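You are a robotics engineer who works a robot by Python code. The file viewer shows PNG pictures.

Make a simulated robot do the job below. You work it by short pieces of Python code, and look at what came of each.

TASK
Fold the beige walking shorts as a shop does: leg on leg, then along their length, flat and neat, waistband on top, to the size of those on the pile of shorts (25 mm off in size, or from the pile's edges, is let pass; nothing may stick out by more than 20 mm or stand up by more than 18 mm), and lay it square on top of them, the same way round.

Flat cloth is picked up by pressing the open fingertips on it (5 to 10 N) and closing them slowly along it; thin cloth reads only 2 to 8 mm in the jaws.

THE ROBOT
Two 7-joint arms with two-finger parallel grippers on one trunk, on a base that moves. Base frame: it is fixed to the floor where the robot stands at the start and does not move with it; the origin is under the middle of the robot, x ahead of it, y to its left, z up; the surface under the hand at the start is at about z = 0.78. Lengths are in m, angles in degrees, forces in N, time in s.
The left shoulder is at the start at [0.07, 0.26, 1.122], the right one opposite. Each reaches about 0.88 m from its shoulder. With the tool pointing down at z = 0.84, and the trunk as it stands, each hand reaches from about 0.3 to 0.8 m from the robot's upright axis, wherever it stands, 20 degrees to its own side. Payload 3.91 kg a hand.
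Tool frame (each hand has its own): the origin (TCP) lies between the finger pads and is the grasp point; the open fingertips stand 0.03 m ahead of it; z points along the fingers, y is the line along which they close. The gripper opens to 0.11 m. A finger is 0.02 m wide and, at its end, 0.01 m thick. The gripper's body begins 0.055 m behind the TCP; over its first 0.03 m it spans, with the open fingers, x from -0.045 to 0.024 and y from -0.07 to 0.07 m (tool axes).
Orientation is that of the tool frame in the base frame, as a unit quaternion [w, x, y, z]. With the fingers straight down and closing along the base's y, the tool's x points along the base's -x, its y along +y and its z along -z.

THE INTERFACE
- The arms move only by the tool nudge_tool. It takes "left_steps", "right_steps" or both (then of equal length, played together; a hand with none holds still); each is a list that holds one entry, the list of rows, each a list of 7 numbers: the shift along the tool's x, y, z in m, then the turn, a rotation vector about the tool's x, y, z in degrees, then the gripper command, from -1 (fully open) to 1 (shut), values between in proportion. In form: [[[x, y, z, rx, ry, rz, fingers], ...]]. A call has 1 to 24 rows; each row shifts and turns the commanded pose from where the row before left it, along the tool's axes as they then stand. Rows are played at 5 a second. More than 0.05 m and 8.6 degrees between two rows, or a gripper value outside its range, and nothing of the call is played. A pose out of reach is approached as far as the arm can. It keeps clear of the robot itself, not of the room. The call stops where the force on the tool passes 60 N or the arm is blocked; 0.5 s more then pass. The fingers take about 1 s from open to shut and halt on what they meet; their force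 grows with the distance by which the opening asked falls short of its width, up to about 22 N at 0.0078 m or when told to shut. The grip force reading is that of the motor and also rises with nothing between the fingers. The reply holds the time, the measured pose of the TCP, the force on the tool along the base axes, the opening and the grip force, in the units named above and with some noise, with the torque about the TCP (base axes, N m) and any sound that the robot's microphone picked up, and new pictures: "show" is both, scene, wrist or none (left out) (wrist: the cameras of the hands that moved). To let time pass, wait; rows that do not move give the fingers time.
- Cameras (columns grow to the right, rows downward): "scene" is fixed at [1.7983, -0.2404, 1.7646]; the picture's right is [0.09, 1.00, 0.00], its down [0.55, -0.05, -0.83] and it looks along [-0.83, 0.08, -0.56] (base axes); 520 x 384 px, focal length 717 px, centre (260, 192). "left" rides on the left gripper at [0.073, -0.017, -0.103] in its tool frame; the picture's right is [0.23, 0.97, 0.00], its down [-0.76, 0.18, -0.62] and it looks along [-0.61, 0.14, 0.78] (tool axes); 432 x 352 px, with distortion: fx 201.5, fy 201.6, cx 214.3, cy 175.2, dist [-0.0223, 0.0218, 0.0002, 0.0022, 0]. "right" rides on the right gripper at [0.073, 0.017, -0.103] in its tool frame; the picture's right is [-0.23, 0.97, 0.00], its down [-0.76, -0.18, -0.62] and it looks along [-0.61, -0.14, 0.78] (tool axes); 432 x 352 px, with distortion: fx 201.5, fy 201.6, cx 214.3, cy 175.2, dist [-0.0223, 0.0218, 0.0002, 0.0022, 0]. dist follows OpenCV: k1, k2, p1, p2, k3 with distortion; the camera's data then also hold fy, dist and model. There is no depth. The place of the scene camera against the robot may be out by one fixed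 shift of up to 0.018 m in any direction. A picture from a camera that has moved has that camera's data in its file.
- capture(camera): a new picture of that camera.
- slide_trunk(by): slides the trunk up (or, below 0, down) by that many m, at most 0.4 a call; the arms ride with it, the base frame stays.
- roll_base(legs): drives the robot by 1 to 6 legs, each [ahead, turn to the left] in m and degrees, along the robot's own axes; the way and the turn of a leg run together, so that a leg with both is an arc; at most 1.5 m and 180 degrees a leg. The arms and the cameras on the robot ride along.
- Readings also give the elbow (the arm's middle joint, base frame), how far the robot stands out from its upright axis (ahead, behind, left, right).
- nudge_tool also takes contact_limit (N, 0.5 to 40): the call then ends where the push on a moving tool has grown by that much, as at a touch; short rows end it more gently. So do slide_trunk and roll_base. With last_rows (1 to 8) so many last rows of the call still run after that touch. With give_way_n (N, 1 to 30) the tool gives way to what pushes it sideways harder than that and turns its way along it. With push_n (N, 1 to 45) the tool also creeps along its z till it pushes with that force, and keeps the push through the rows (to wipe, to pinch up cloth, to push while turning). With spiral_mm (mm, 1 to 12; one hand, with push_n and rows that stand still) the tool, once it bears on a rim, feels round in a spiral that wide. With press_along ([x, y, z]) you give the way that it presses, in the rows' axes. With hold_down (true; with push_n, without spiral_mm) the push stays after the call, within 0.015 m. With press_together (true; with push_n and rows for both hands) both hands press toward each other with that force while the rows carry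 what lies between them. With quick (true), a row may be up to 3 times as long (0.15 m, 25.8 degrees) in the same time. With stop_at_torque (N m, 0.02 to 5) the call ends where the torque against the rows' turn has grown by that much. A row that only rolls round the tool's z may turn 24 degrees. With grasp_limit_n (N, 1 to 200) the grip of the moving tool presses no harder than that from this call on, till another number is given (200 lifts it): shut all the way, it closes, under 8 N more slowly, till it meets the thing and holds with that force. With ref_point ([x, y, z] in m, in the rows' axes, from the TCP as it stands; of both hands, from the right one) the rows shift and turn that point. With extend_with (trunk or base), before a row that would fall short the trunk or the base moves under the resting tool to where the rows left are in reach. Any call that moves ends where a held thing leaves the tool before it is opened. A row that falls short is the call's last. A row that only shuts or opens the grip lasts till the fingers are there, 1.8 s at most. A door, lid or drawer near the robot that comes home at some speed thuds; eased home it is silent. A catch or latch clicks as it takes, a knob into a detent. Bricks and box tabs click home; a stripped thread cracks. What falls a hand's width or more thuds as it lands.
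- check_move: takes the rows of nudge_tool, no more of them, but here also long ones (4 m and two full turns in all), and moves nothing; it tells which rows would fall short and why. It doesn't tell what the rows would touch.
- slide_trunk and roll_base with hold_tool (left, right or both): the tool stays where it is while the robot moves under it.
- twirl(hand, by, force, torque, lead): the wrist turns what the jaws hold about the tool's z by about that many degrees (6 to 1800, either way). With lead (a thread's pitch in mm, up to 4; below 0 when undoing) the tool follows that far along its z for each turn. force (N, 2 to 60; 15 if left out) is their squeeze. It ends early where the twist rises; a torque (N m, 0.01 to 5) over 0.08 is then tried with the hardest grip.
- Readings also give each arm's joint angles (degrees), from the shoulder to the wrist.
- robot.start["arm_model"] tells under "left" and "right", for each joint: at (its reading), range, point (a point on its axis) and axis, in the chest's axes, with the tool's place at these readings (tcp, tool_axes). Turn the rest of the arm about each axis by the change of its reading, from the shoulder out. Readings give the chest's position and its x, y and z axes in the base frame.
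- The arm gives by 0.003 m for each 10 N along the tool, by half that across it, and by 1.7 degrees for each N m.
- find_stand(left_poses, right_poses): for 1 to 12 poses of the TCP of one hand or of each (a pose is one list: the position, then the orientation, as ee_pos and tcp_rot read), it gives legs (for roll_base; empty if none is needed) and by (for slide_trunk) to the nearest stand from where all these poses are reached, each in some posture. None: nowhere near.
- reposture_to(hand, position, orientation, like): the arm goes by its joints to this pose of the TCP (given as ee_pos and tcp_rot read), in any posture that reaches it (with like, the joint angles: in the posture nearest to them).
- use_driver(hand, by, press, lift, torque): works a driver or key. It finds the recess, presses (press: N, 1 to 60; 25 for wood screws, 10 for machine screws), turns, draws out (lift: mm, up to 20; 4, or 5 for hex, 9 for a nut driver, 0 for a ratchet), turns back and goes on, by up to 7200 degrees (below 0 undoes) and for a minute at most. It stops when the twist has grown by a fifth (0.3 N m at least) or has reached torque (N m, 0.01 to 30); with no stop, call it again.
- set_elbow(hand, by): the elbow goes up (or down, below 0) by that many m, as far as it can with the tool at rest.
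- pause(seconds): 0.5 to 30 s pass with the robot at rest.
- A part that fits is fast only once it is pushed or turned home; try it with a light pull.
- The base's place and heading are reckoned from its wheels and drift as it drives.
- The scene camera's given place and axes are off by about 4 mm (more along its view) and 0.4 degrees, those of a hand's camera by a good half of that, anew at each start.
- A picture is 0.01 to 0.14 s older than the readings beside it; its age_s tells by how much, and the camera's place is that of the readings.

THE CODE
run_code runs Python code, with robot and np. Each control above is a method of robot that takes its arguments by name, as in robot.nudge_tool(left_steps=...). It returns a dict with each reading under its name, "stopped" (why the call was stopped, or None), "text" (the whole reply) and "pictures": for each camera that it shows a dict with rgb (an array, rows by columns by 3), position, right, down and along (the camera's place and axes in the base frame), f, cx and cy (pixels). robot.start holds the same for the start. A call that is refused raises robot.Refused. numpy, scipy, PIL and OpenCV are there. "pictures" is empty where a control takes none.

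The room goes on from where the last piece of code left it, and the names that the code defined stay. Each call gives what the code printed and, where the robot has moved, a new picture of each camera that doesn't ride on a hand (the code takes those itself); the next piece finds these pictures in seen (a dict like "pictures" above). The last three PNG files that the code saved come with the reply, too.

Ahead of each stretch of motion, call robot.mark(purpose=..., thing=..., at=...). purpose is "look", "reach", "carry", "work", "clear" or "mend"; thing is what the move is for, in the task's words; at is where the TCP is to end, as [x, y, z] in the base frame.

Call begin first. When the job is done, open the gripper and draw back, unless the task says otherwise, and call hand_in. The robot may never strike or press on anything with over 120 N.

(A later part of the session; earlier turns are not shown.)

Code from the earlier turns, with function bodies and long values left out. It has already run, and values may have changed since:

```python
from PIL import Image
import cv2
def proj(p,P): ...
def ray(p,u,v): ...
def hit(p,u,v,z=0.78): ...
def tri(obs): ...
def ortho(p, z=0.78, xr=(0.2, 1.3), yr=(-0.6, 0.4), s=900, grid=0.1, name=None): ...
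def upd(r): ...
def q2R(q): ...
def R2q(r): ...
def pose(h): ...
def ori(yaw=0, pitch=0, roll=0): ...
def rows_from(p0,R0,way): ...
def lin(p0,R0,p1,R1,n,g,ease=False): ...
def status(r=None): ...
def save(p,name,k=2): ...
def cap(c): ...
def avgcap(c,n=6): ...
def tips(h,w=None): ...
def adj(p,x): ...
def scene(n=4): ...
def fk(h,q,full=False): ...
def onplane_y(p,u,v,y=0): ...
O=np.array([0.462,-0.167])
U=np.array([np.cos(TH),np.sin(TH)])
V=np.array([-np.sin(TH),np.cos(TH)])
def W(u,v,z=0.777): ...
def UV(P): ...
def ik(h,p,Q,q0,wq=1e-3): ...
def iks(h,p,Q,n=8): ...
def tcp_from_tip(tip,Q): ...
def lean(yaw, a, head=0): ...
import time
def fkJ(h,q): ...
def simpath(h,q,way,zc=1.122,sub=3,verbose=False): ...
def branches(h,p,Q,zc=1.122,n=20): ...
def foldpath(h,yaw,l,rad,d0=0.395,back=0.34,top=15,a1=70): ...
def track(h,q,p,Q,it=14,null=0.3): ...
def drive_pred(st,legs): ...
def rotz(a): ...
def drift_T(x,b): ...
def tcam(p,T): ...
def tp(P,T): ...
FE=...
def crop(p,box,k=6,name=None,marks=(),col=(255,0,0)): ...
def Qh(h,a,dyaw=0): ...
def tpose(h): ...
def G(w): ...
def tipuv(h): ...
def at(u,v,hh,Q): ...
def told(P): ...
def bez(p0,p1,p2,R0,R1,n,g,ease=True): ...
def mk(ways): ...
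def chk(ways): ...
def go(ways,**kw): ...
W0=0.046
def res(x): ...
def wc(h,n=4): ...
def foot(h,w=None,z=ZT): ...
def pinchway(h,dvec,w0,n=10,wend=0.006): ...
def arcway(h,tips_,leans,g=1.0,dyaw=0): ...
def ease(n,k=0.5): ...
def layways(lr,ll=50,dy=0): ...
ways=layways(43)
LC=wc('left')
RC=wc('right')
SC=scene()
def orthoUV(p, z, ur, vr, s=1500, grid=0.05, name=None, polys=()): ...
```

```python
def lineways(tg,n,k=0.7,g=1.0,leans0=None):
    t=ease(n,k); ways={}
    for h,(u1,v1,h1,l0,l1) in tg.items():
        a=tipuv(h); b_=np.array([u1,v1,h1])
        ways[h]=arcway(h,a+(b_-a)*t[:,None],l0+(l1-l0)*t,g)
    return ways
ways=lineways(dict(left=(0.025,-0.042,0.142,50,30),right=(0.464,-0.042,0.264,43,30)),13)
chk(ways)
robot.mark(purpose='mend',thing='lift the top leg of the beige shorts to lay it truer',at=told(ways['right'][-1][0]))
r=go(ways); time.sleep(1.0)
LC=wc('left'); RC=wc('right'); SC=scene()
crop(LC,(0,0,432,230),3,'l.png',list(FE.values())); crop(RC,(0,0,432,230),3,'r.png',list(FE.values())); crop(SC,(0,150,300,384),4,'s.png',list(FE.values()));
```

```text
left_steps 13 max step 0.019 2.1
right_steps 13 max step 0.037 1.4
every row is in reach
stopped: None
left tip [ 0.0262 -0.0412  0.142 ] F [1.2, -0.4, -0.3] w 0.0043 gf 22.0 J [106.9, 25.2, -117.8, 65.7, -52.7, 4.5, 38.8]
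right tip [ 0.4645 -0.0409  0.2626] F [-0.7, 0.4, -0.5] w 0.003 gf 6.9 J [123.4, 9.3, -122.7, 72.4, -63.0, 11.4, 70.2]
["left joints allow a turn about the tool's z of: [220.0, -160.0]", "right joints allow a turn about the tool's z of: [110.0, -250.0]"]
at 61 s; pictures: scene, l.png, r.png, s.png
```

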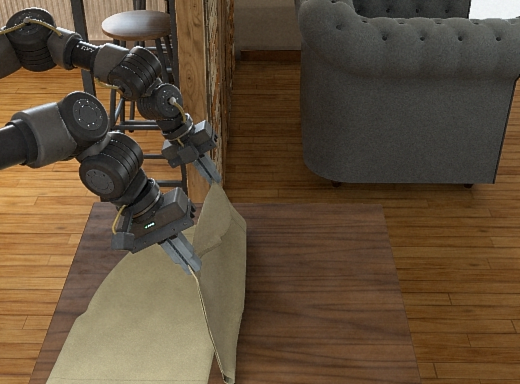

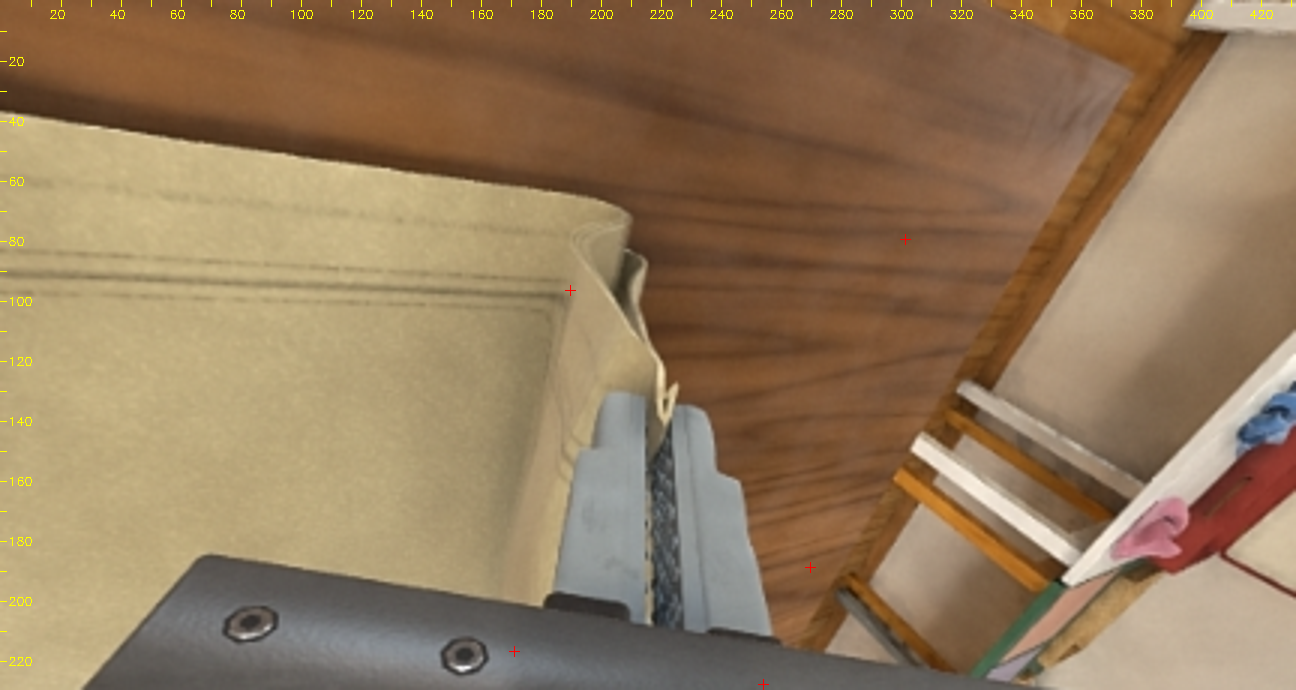

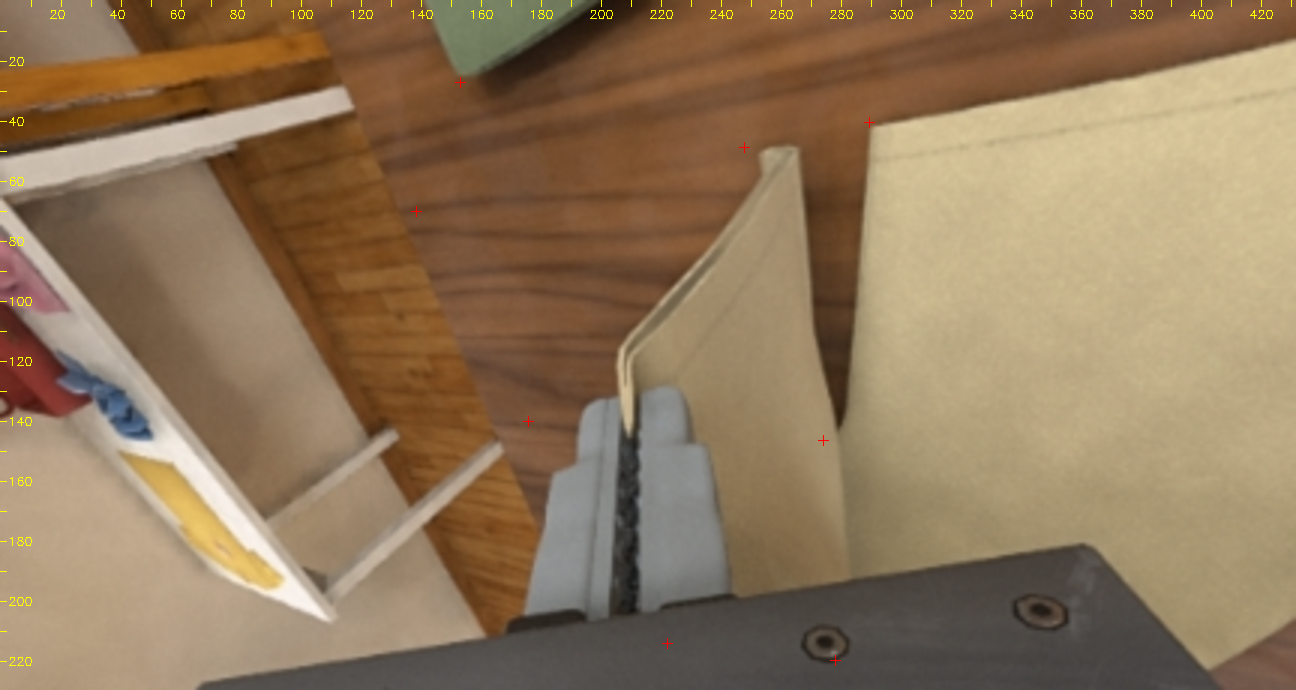

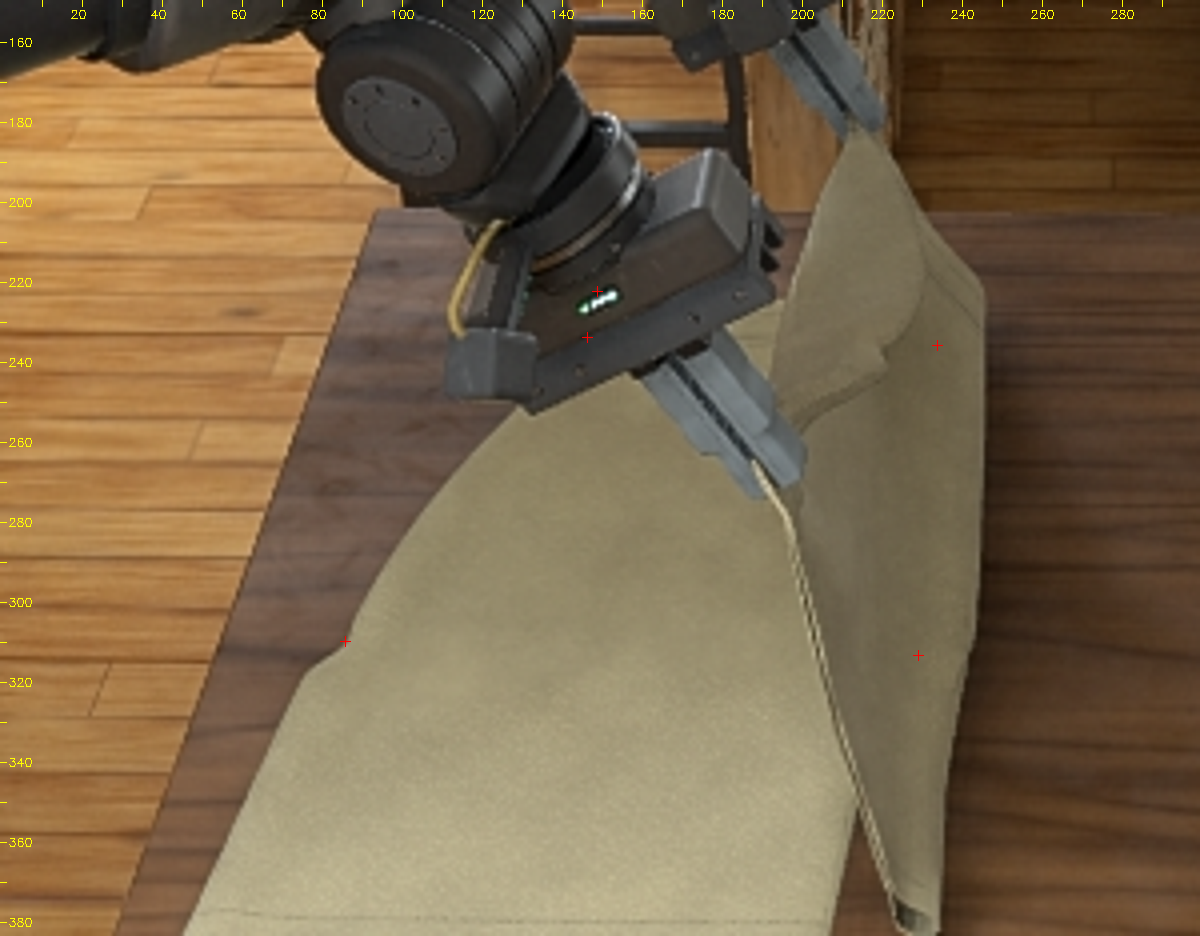

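```python
n=16; t=ease(n,0.7)[:,None]; ways={}
for h,(c,e,l0,l1) in dict(left=((0.025,-0.105,0.118),(0.025,-0.153,0.022),30,52),right=((0.465,-0.125,0.232),(0.466,-0.272,0.022),30,43)).items():
    a=tipuv(h); P=(1-t)**2*a+2*t*(1-t)*np.array(c)+t*t*np.array(e); print(np.round(P[:,2]-P[:,1],3))
    ways[h]=arcway(h,P,l0+(l1-l0)*t[:,0])
print([float(round(np.linalg.norm(a[0]+a[1].apply([0,0,.03])-b_[0]-b_[1].apply([0,0,.03])),4)) for a,b_ in zip(ways['left'],ways['right'])])
chk(ways)
robot.mark(purpose='work',thing='fold the beige shorts leg on leg',at=told(ways['right'][-1][0]))
r=go(ways); time.sleep(0.5)
LC=wc('left'); RC=wc('right'); SC=scene()
crop(LC,(0,0,432,230),3,'l.png'); crop(RC,(0,0,432,230),3,'r.png'); orthoUV(SC,0.786,(-0.05,0.55),(-0.38,0.07),2000,name='a.png');
```

```text
[0.185 0.188 0.191 0.195 0.198 0.2   0.201 0.201 0.2   0.197 0.193 0.189
 0.185 0.181 0.177 0.175]
[0.306 0.31  0.314 0.319 0.323 0.326 0.328 0.328 0.326 0.323 0.318 0.313
 0.307 0.302 0.297 0.294]
[0.4546, 0.4545, 0.4542, 0.4538, 0.4531, 0.4522, 0.4511, 0.4501, 0.4494, 0.4492, 0.4495, 0.4505, 0.452, 0.4538, 0.4555, 0.4568]
left_steps 16 max step 0.016 1.9
right_steps 16 max step 0.033 1.1
every row is in reach
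stopped: None
left tip [ 0.0243 -0.1529  0.0218] F [1.3, 0.2, 0.2] w 0.0043 gf 21.5 J [91.6, 47.1, -122.8, 107.5, -16.3, -44.4, 31.0]
right tip [ 0.4654 -0.2725  0.0219] F [-0.6, 0.8, 0.5] w 0.003 gf 6.1 J [106.8, -10.8, -139.4, 130.4, -76.1, -43.1, 152.2]
["left joints allow a turn about the tool's z of: [210.0, -160.0]", "right joints allow a turn about the tool's z of: [20.0, -320.0]"]
at 66 s; pictures: scene, l.png, r.png, a.png
```

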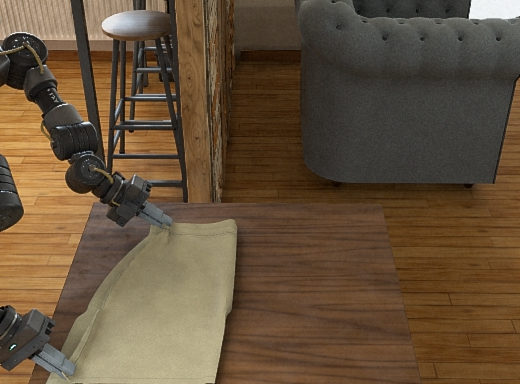

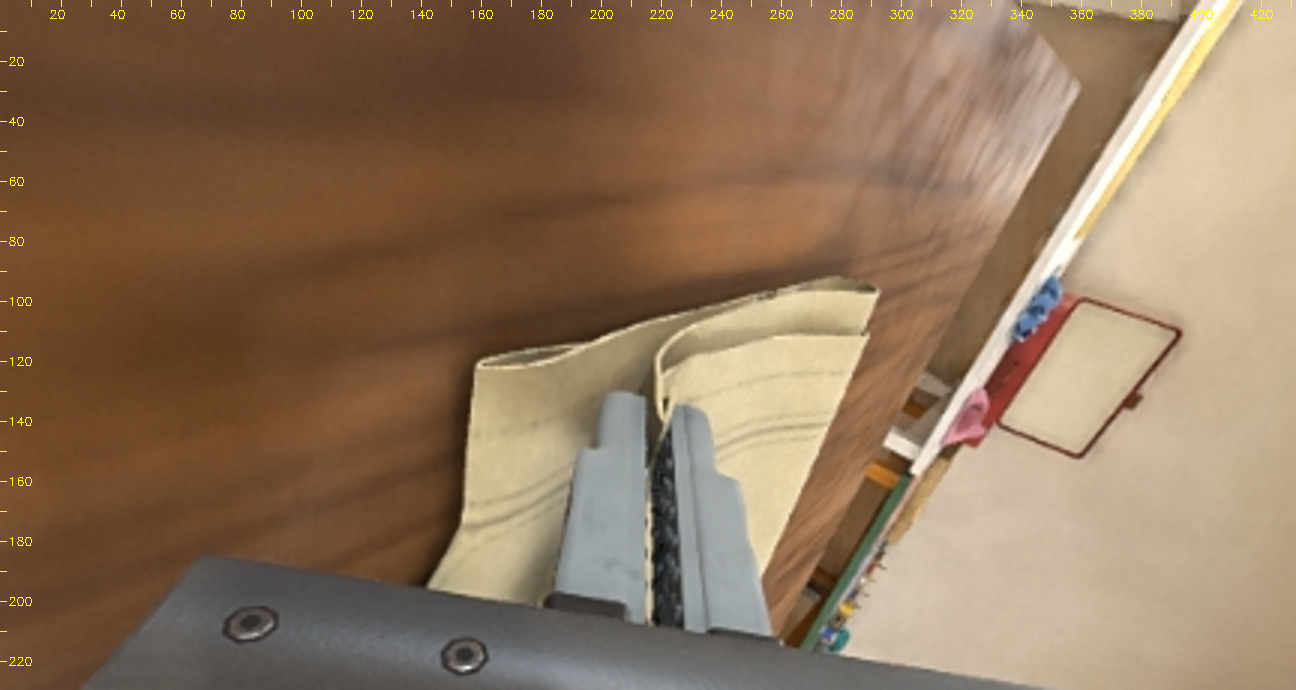

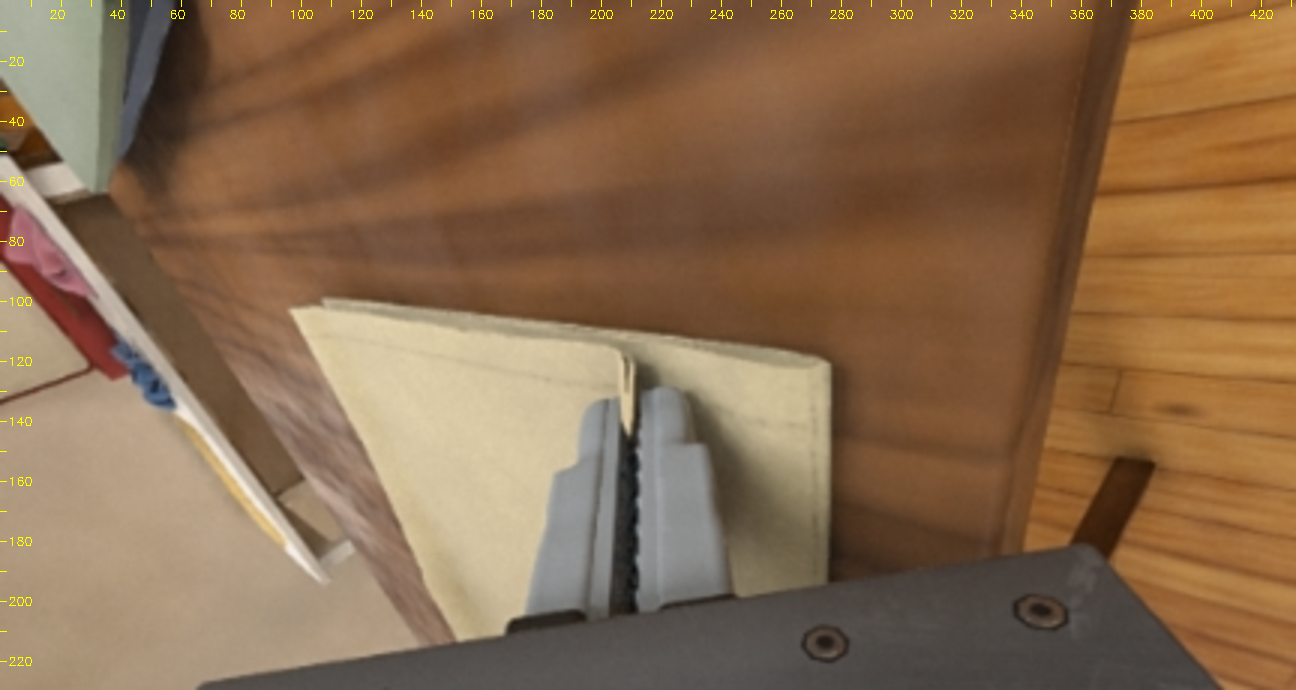

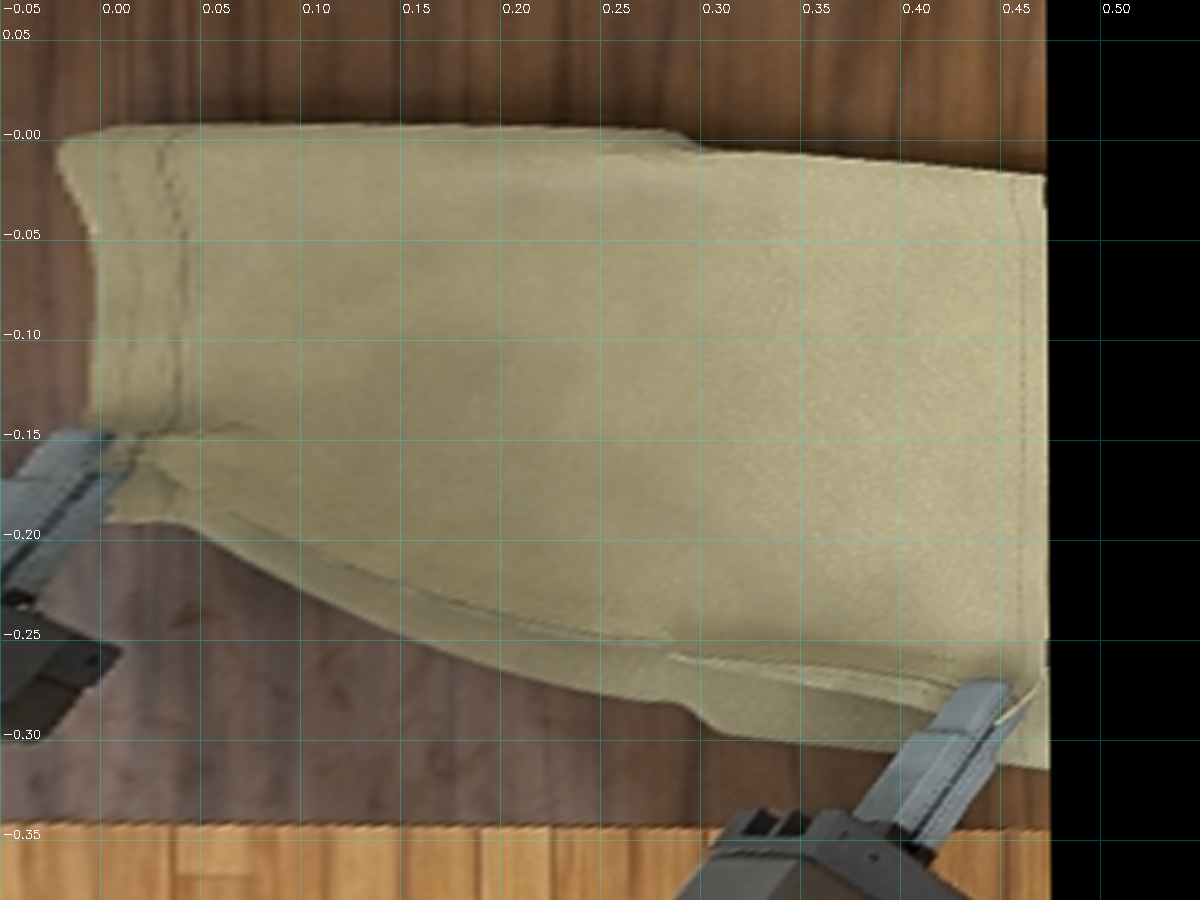

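```python
ways=lineways(dict(left=(0.024,-0.160,0.023,52,52),right=(0.467,-0.284,0.023,43,42)),4,0.3)
w2={h:list(w) for h,w in ways.items()}
w2['right']+=arcway('right',[(0.478,-0.302,0.029),(0.497,-0.318,0.04),(0.51,-0.32,0.08)],[41,37,30],G(0.025))
chk(w2)
r=go(ways); time.sleep(0.5)
LC=wc('left'); RC=wc('right'); SC=scene()
crop(LC,(0,0,432,230),3,'l.png'); crop(RC,(0,0,432,230),3,'r.png'); orthoUV(SC,0.786,(-0.05,0.55),(-0.38,0.07),2000,name='a.png');
```

```text
left_steps 4 max step 0.002 0.2
right_steps 7 max step 0.044 7.0
Traceback (most recent call last):
  File "code37", line 5, in <module>
    chk(w2)
    ~~~^^^^
  File "code23", line 39, in chk
    print(robot.check_move(**k)['text'])
          ~~~~~~~~~~~~~~~~^^^^^
Refused: give rows for one hand, or as many for the one as for the other
at 66 s; pictures: none, as the robot has not moved
```

```python
w2['left']+=arcway('left',[(0.014,-0.18,0.029),(0.0,-0.2,0.04),(-0.01,-0.205,0.08)],[50,46,40],G(0.025))
chk(w2)
r=go(ways); time.sleep(0.5)
LC=wc('left'); RC=wc('right'); SC=scene()
crop(LC,(0,0,432,230),3,'l.png'); crop(RC,(0,0,432,230),3,'r.png'); orthoUV(SC,0.786,(-0.05,0.55),(-0.38,0.07),2000,name='a.png');
```

```text
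left_steps 7 max step 0.043 6.0
right_steps 7 max step 0.044 7.0
every row is in reach
stopped: None
left tip [ 0.024  -0.1606  0.0226] F [1.6, -0.1, 0.1] w 0.0043 gf 21.7 J [91.7, 48.0, -122.8, 109.1, -16.3, -45.3, 30.7]
right tip [ 0.4664 -0.2842  0.0236] F [-0.9, 1.2, 0.2] w 0.003 gf 6.7 J [107.0, -12.3, -139.8, 133.0, -77.5, -44.0, 156.5]
["left joints allow a turn about the tool's z of: [210.0, -160.0]", "right joints allow a turn about the tool's z of: [10.0, -330.0]"]
at 67 s; pictures: scene, l.png, r.png, a.png
```

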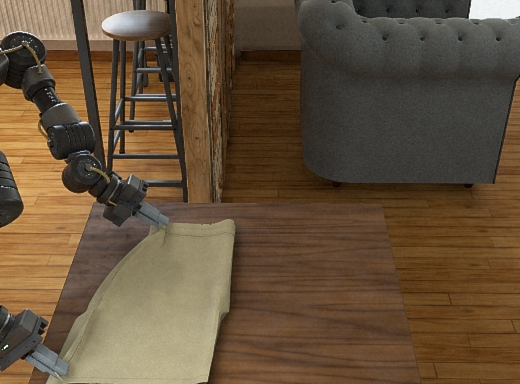

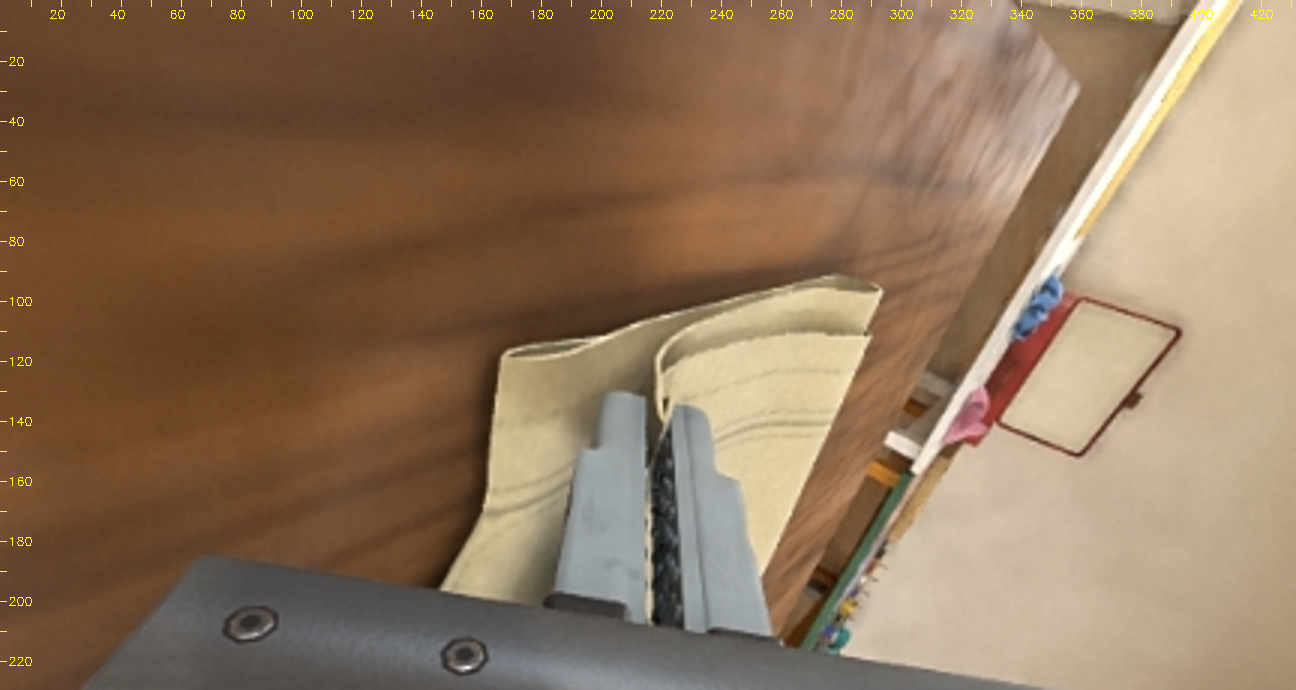

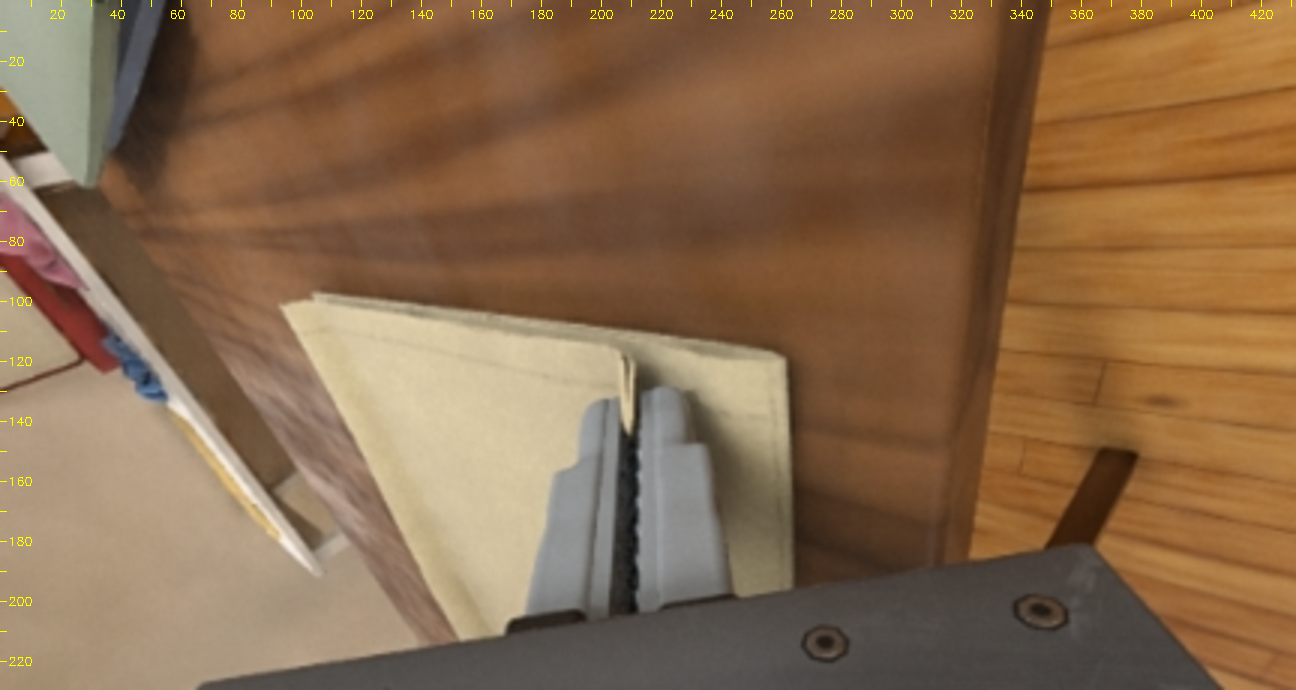

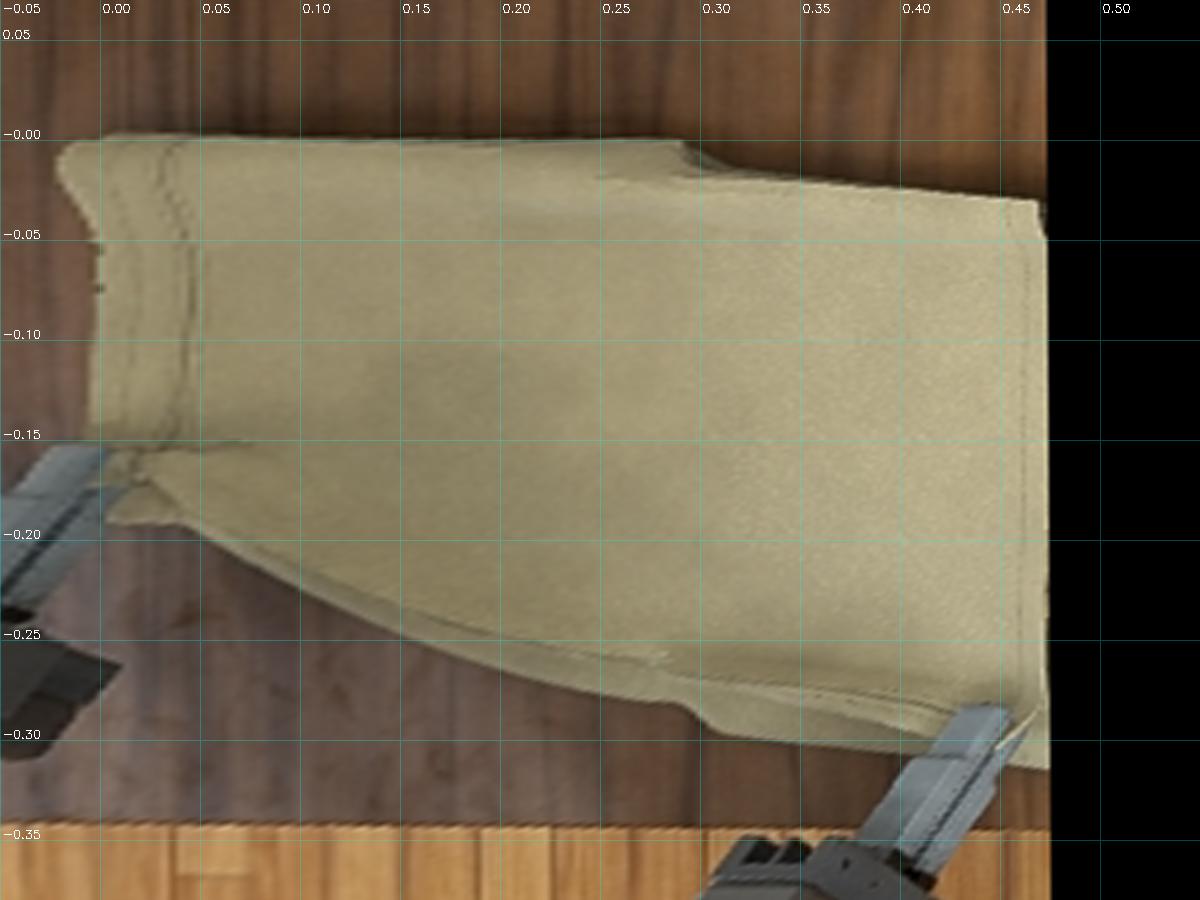

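```python
def seq(h,items): return [(at(u,v,hh,Qh(h,a)),Qh(h,a),G(w)) for u,v,hh,a,w in items]
ways={'right':seq('right',[(0.4665,-0.284,0.024,42,0.012),(0.4665,-0.284,0.026,42,0.022),(0.467,-0.285,0.027,42,0.024),(0.472,-0.293,0.028,41.5,0.024),(0.483,-0.306,0.030,40,0.024),(0.499,-0.318,0.037,37,0.028),(0.512,-0.322,0.058,33,0.034),(0.516,-0.322,0.09,27,0.04),(0.516,-0.32,0.115,22,W0)]),
      'left':seq('left',[(0.024,-0.1606,0.023,52,0.012),(0.024,-0.1606,0.026,52,0.022),(0.0235,-0.1615,0.028,52,0.024),(0.019,-0.170,0.029,51.5,0.024),(0.010,-0.183,0.031,50,0.024),(-0.004,-0.197,0.038,47,0.028),(-0.016,-0.205,0.058,42,0.034),(-0.02,-0.205,0.09,35,0.04),(-0.02,-0.205,0.115,29,W0)])}
chk(ways)
robot.mark(purpose='clear',thing='the beige shorts, leg on leg',at=told(ways['right'][-1][0]))
r=go(ways); time.sleep(0.7)
LC=wc('left'); RC=wc('right'); SC=scene()
crop(LC,(0,0,432,230),3,'l.png'); crop(RC,(0,0,432,230),3,'r.png'); orthoUV(SC,0.786,(-0.05,0.55),(-0.38,0.07),2000,name='a.png');
```

```text
right_steps 9 max step 0.034 6.0
left_steps 9 max step 0.035 7.0
every row is in reach
stopped: None
left tip [-0.0183 -0.2035  0.115 ] F [0.8, -0.3, -0.1] w 0.0464 gf 0.1 J [112.1, 49.4, -117.8, 107.7, -56.6, -12.0, 49.5]
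right tip [ 0.5187 -0.3203  0.1144] F [-0.1, 0.2, 0.2] w 0.0459 gf 0.1 J [129.6, 12.2, -132.7, 140.9, -52.8, -15.3, 122.7]
["left joints allow a turn about the tool's z of: [220.0, -120.0]", "right joints allow a turn about the tool's z of: [50.0, -290.0]"]
at 70 s; pictures: scene, l.png, r.png, a.png
```

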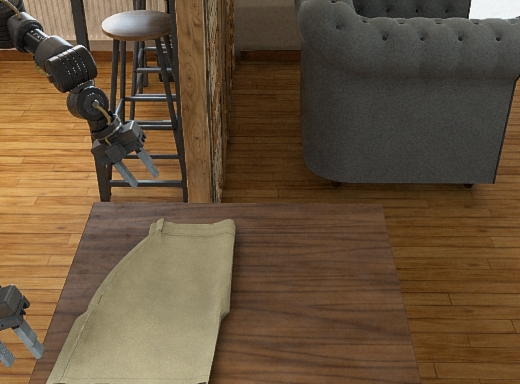

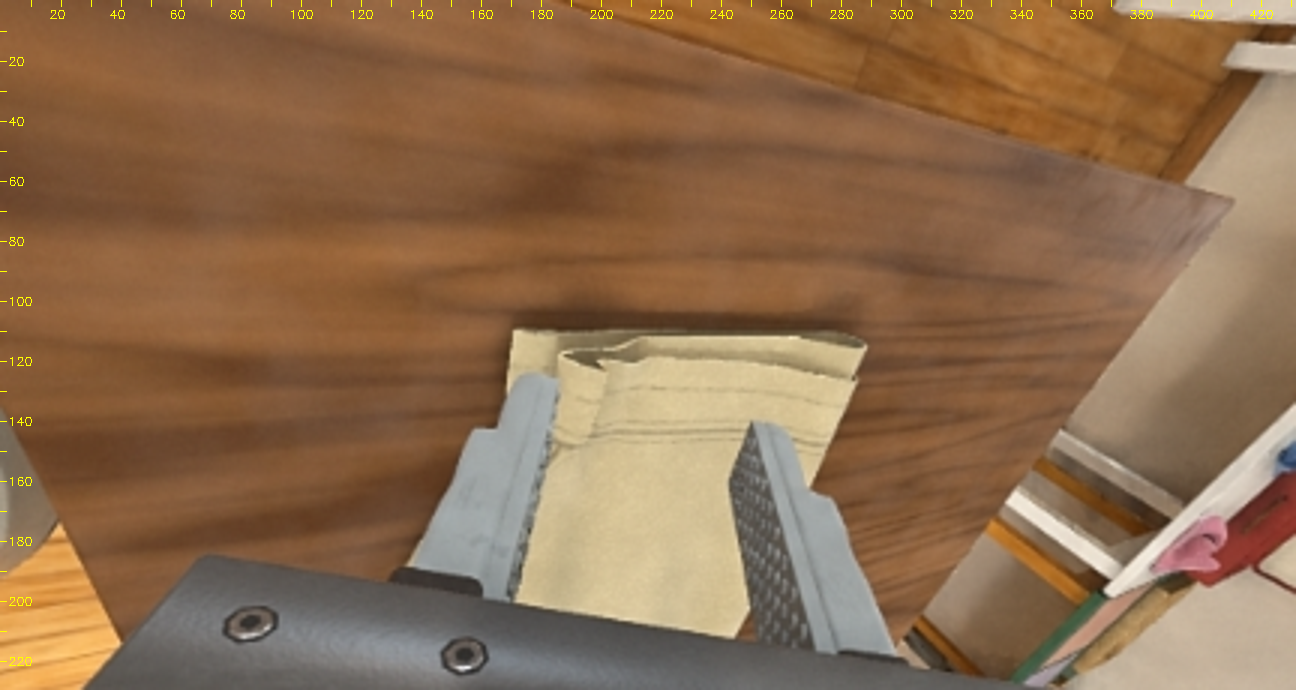

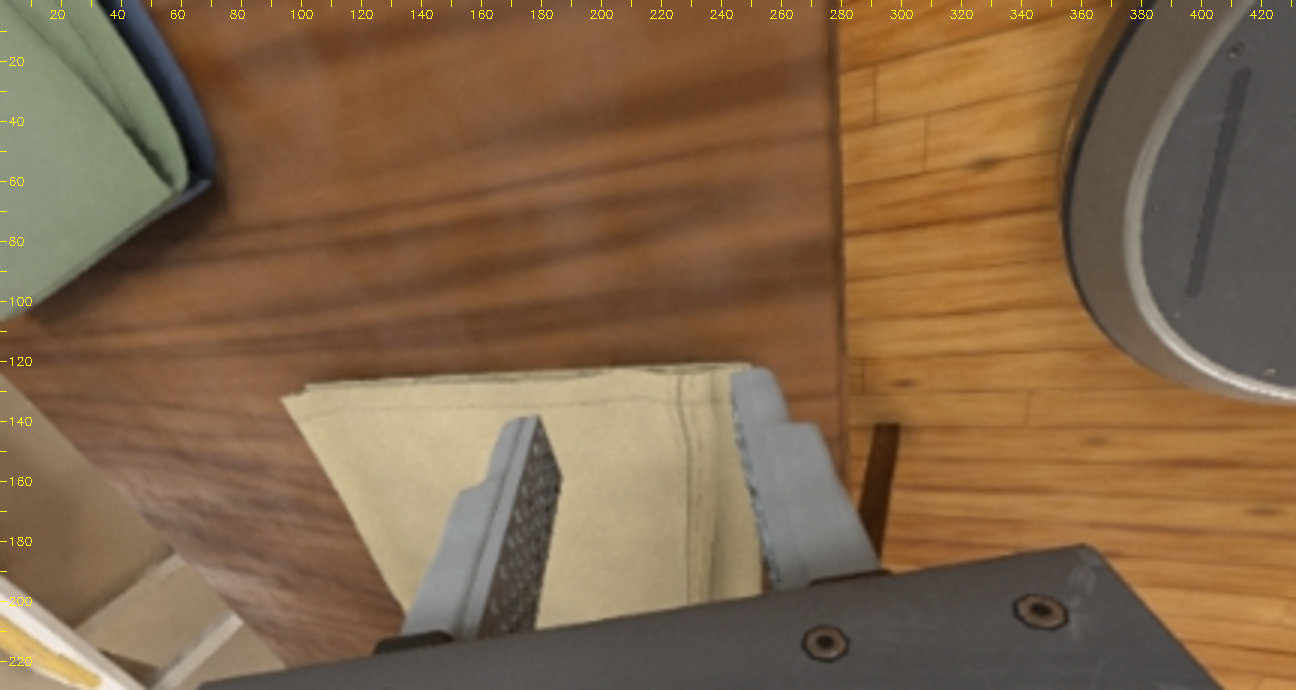

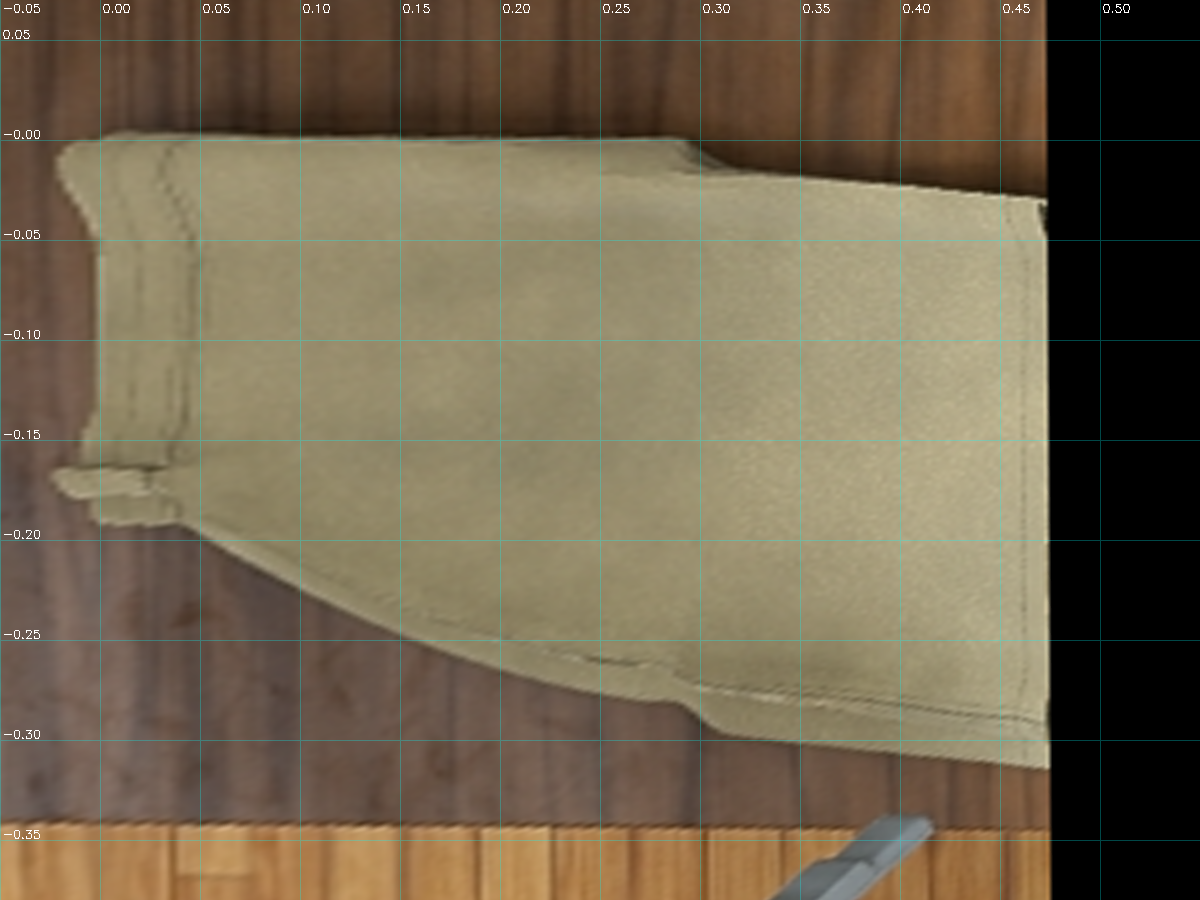

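```python
LC=wc('left',10); SC=scene(10); RC=wc('right',8)
crop(LC,(160,95,300,165),9,'l.png'); crop(SC,(135,205,245,260),11,'s.png')
R4t=RC
print(tri([(SC,158,219.5),(LC,187,117.5)]),tri([(SC,162.5,219),(LC,201,122)]),tri([(SC,229,219),(LC,278,124)]),tri([(SC,149.5,226),(LC,170.5,110)]))
orthoUV(RC,0.805,(0.5,0.85),(-0.15,0.2),2400,name='b.png');
```

```text
(array([ 0.44992166, -0.34441966,  0.79936088]), [array([-2.1,  1. ]), array([ 4.4, -1. ])]) (array([ 0.45513061, -0.33117438,  0.80485527]), [array([-1. ,  0.6]), array([ 2.1, -0.5])]) (array([ 0.47621829, -0.18411221,  0.80325787]), [array([-2.6,  3. ]), array([ 5.9, -0.9])]) (array([ 0.44760136, -0.36208207,  0.78238366]), [array([-0.7,  0.3]), array([ 1.5, -0.3])])
at 70 s; pictures: l.png, s.png, b.png
```

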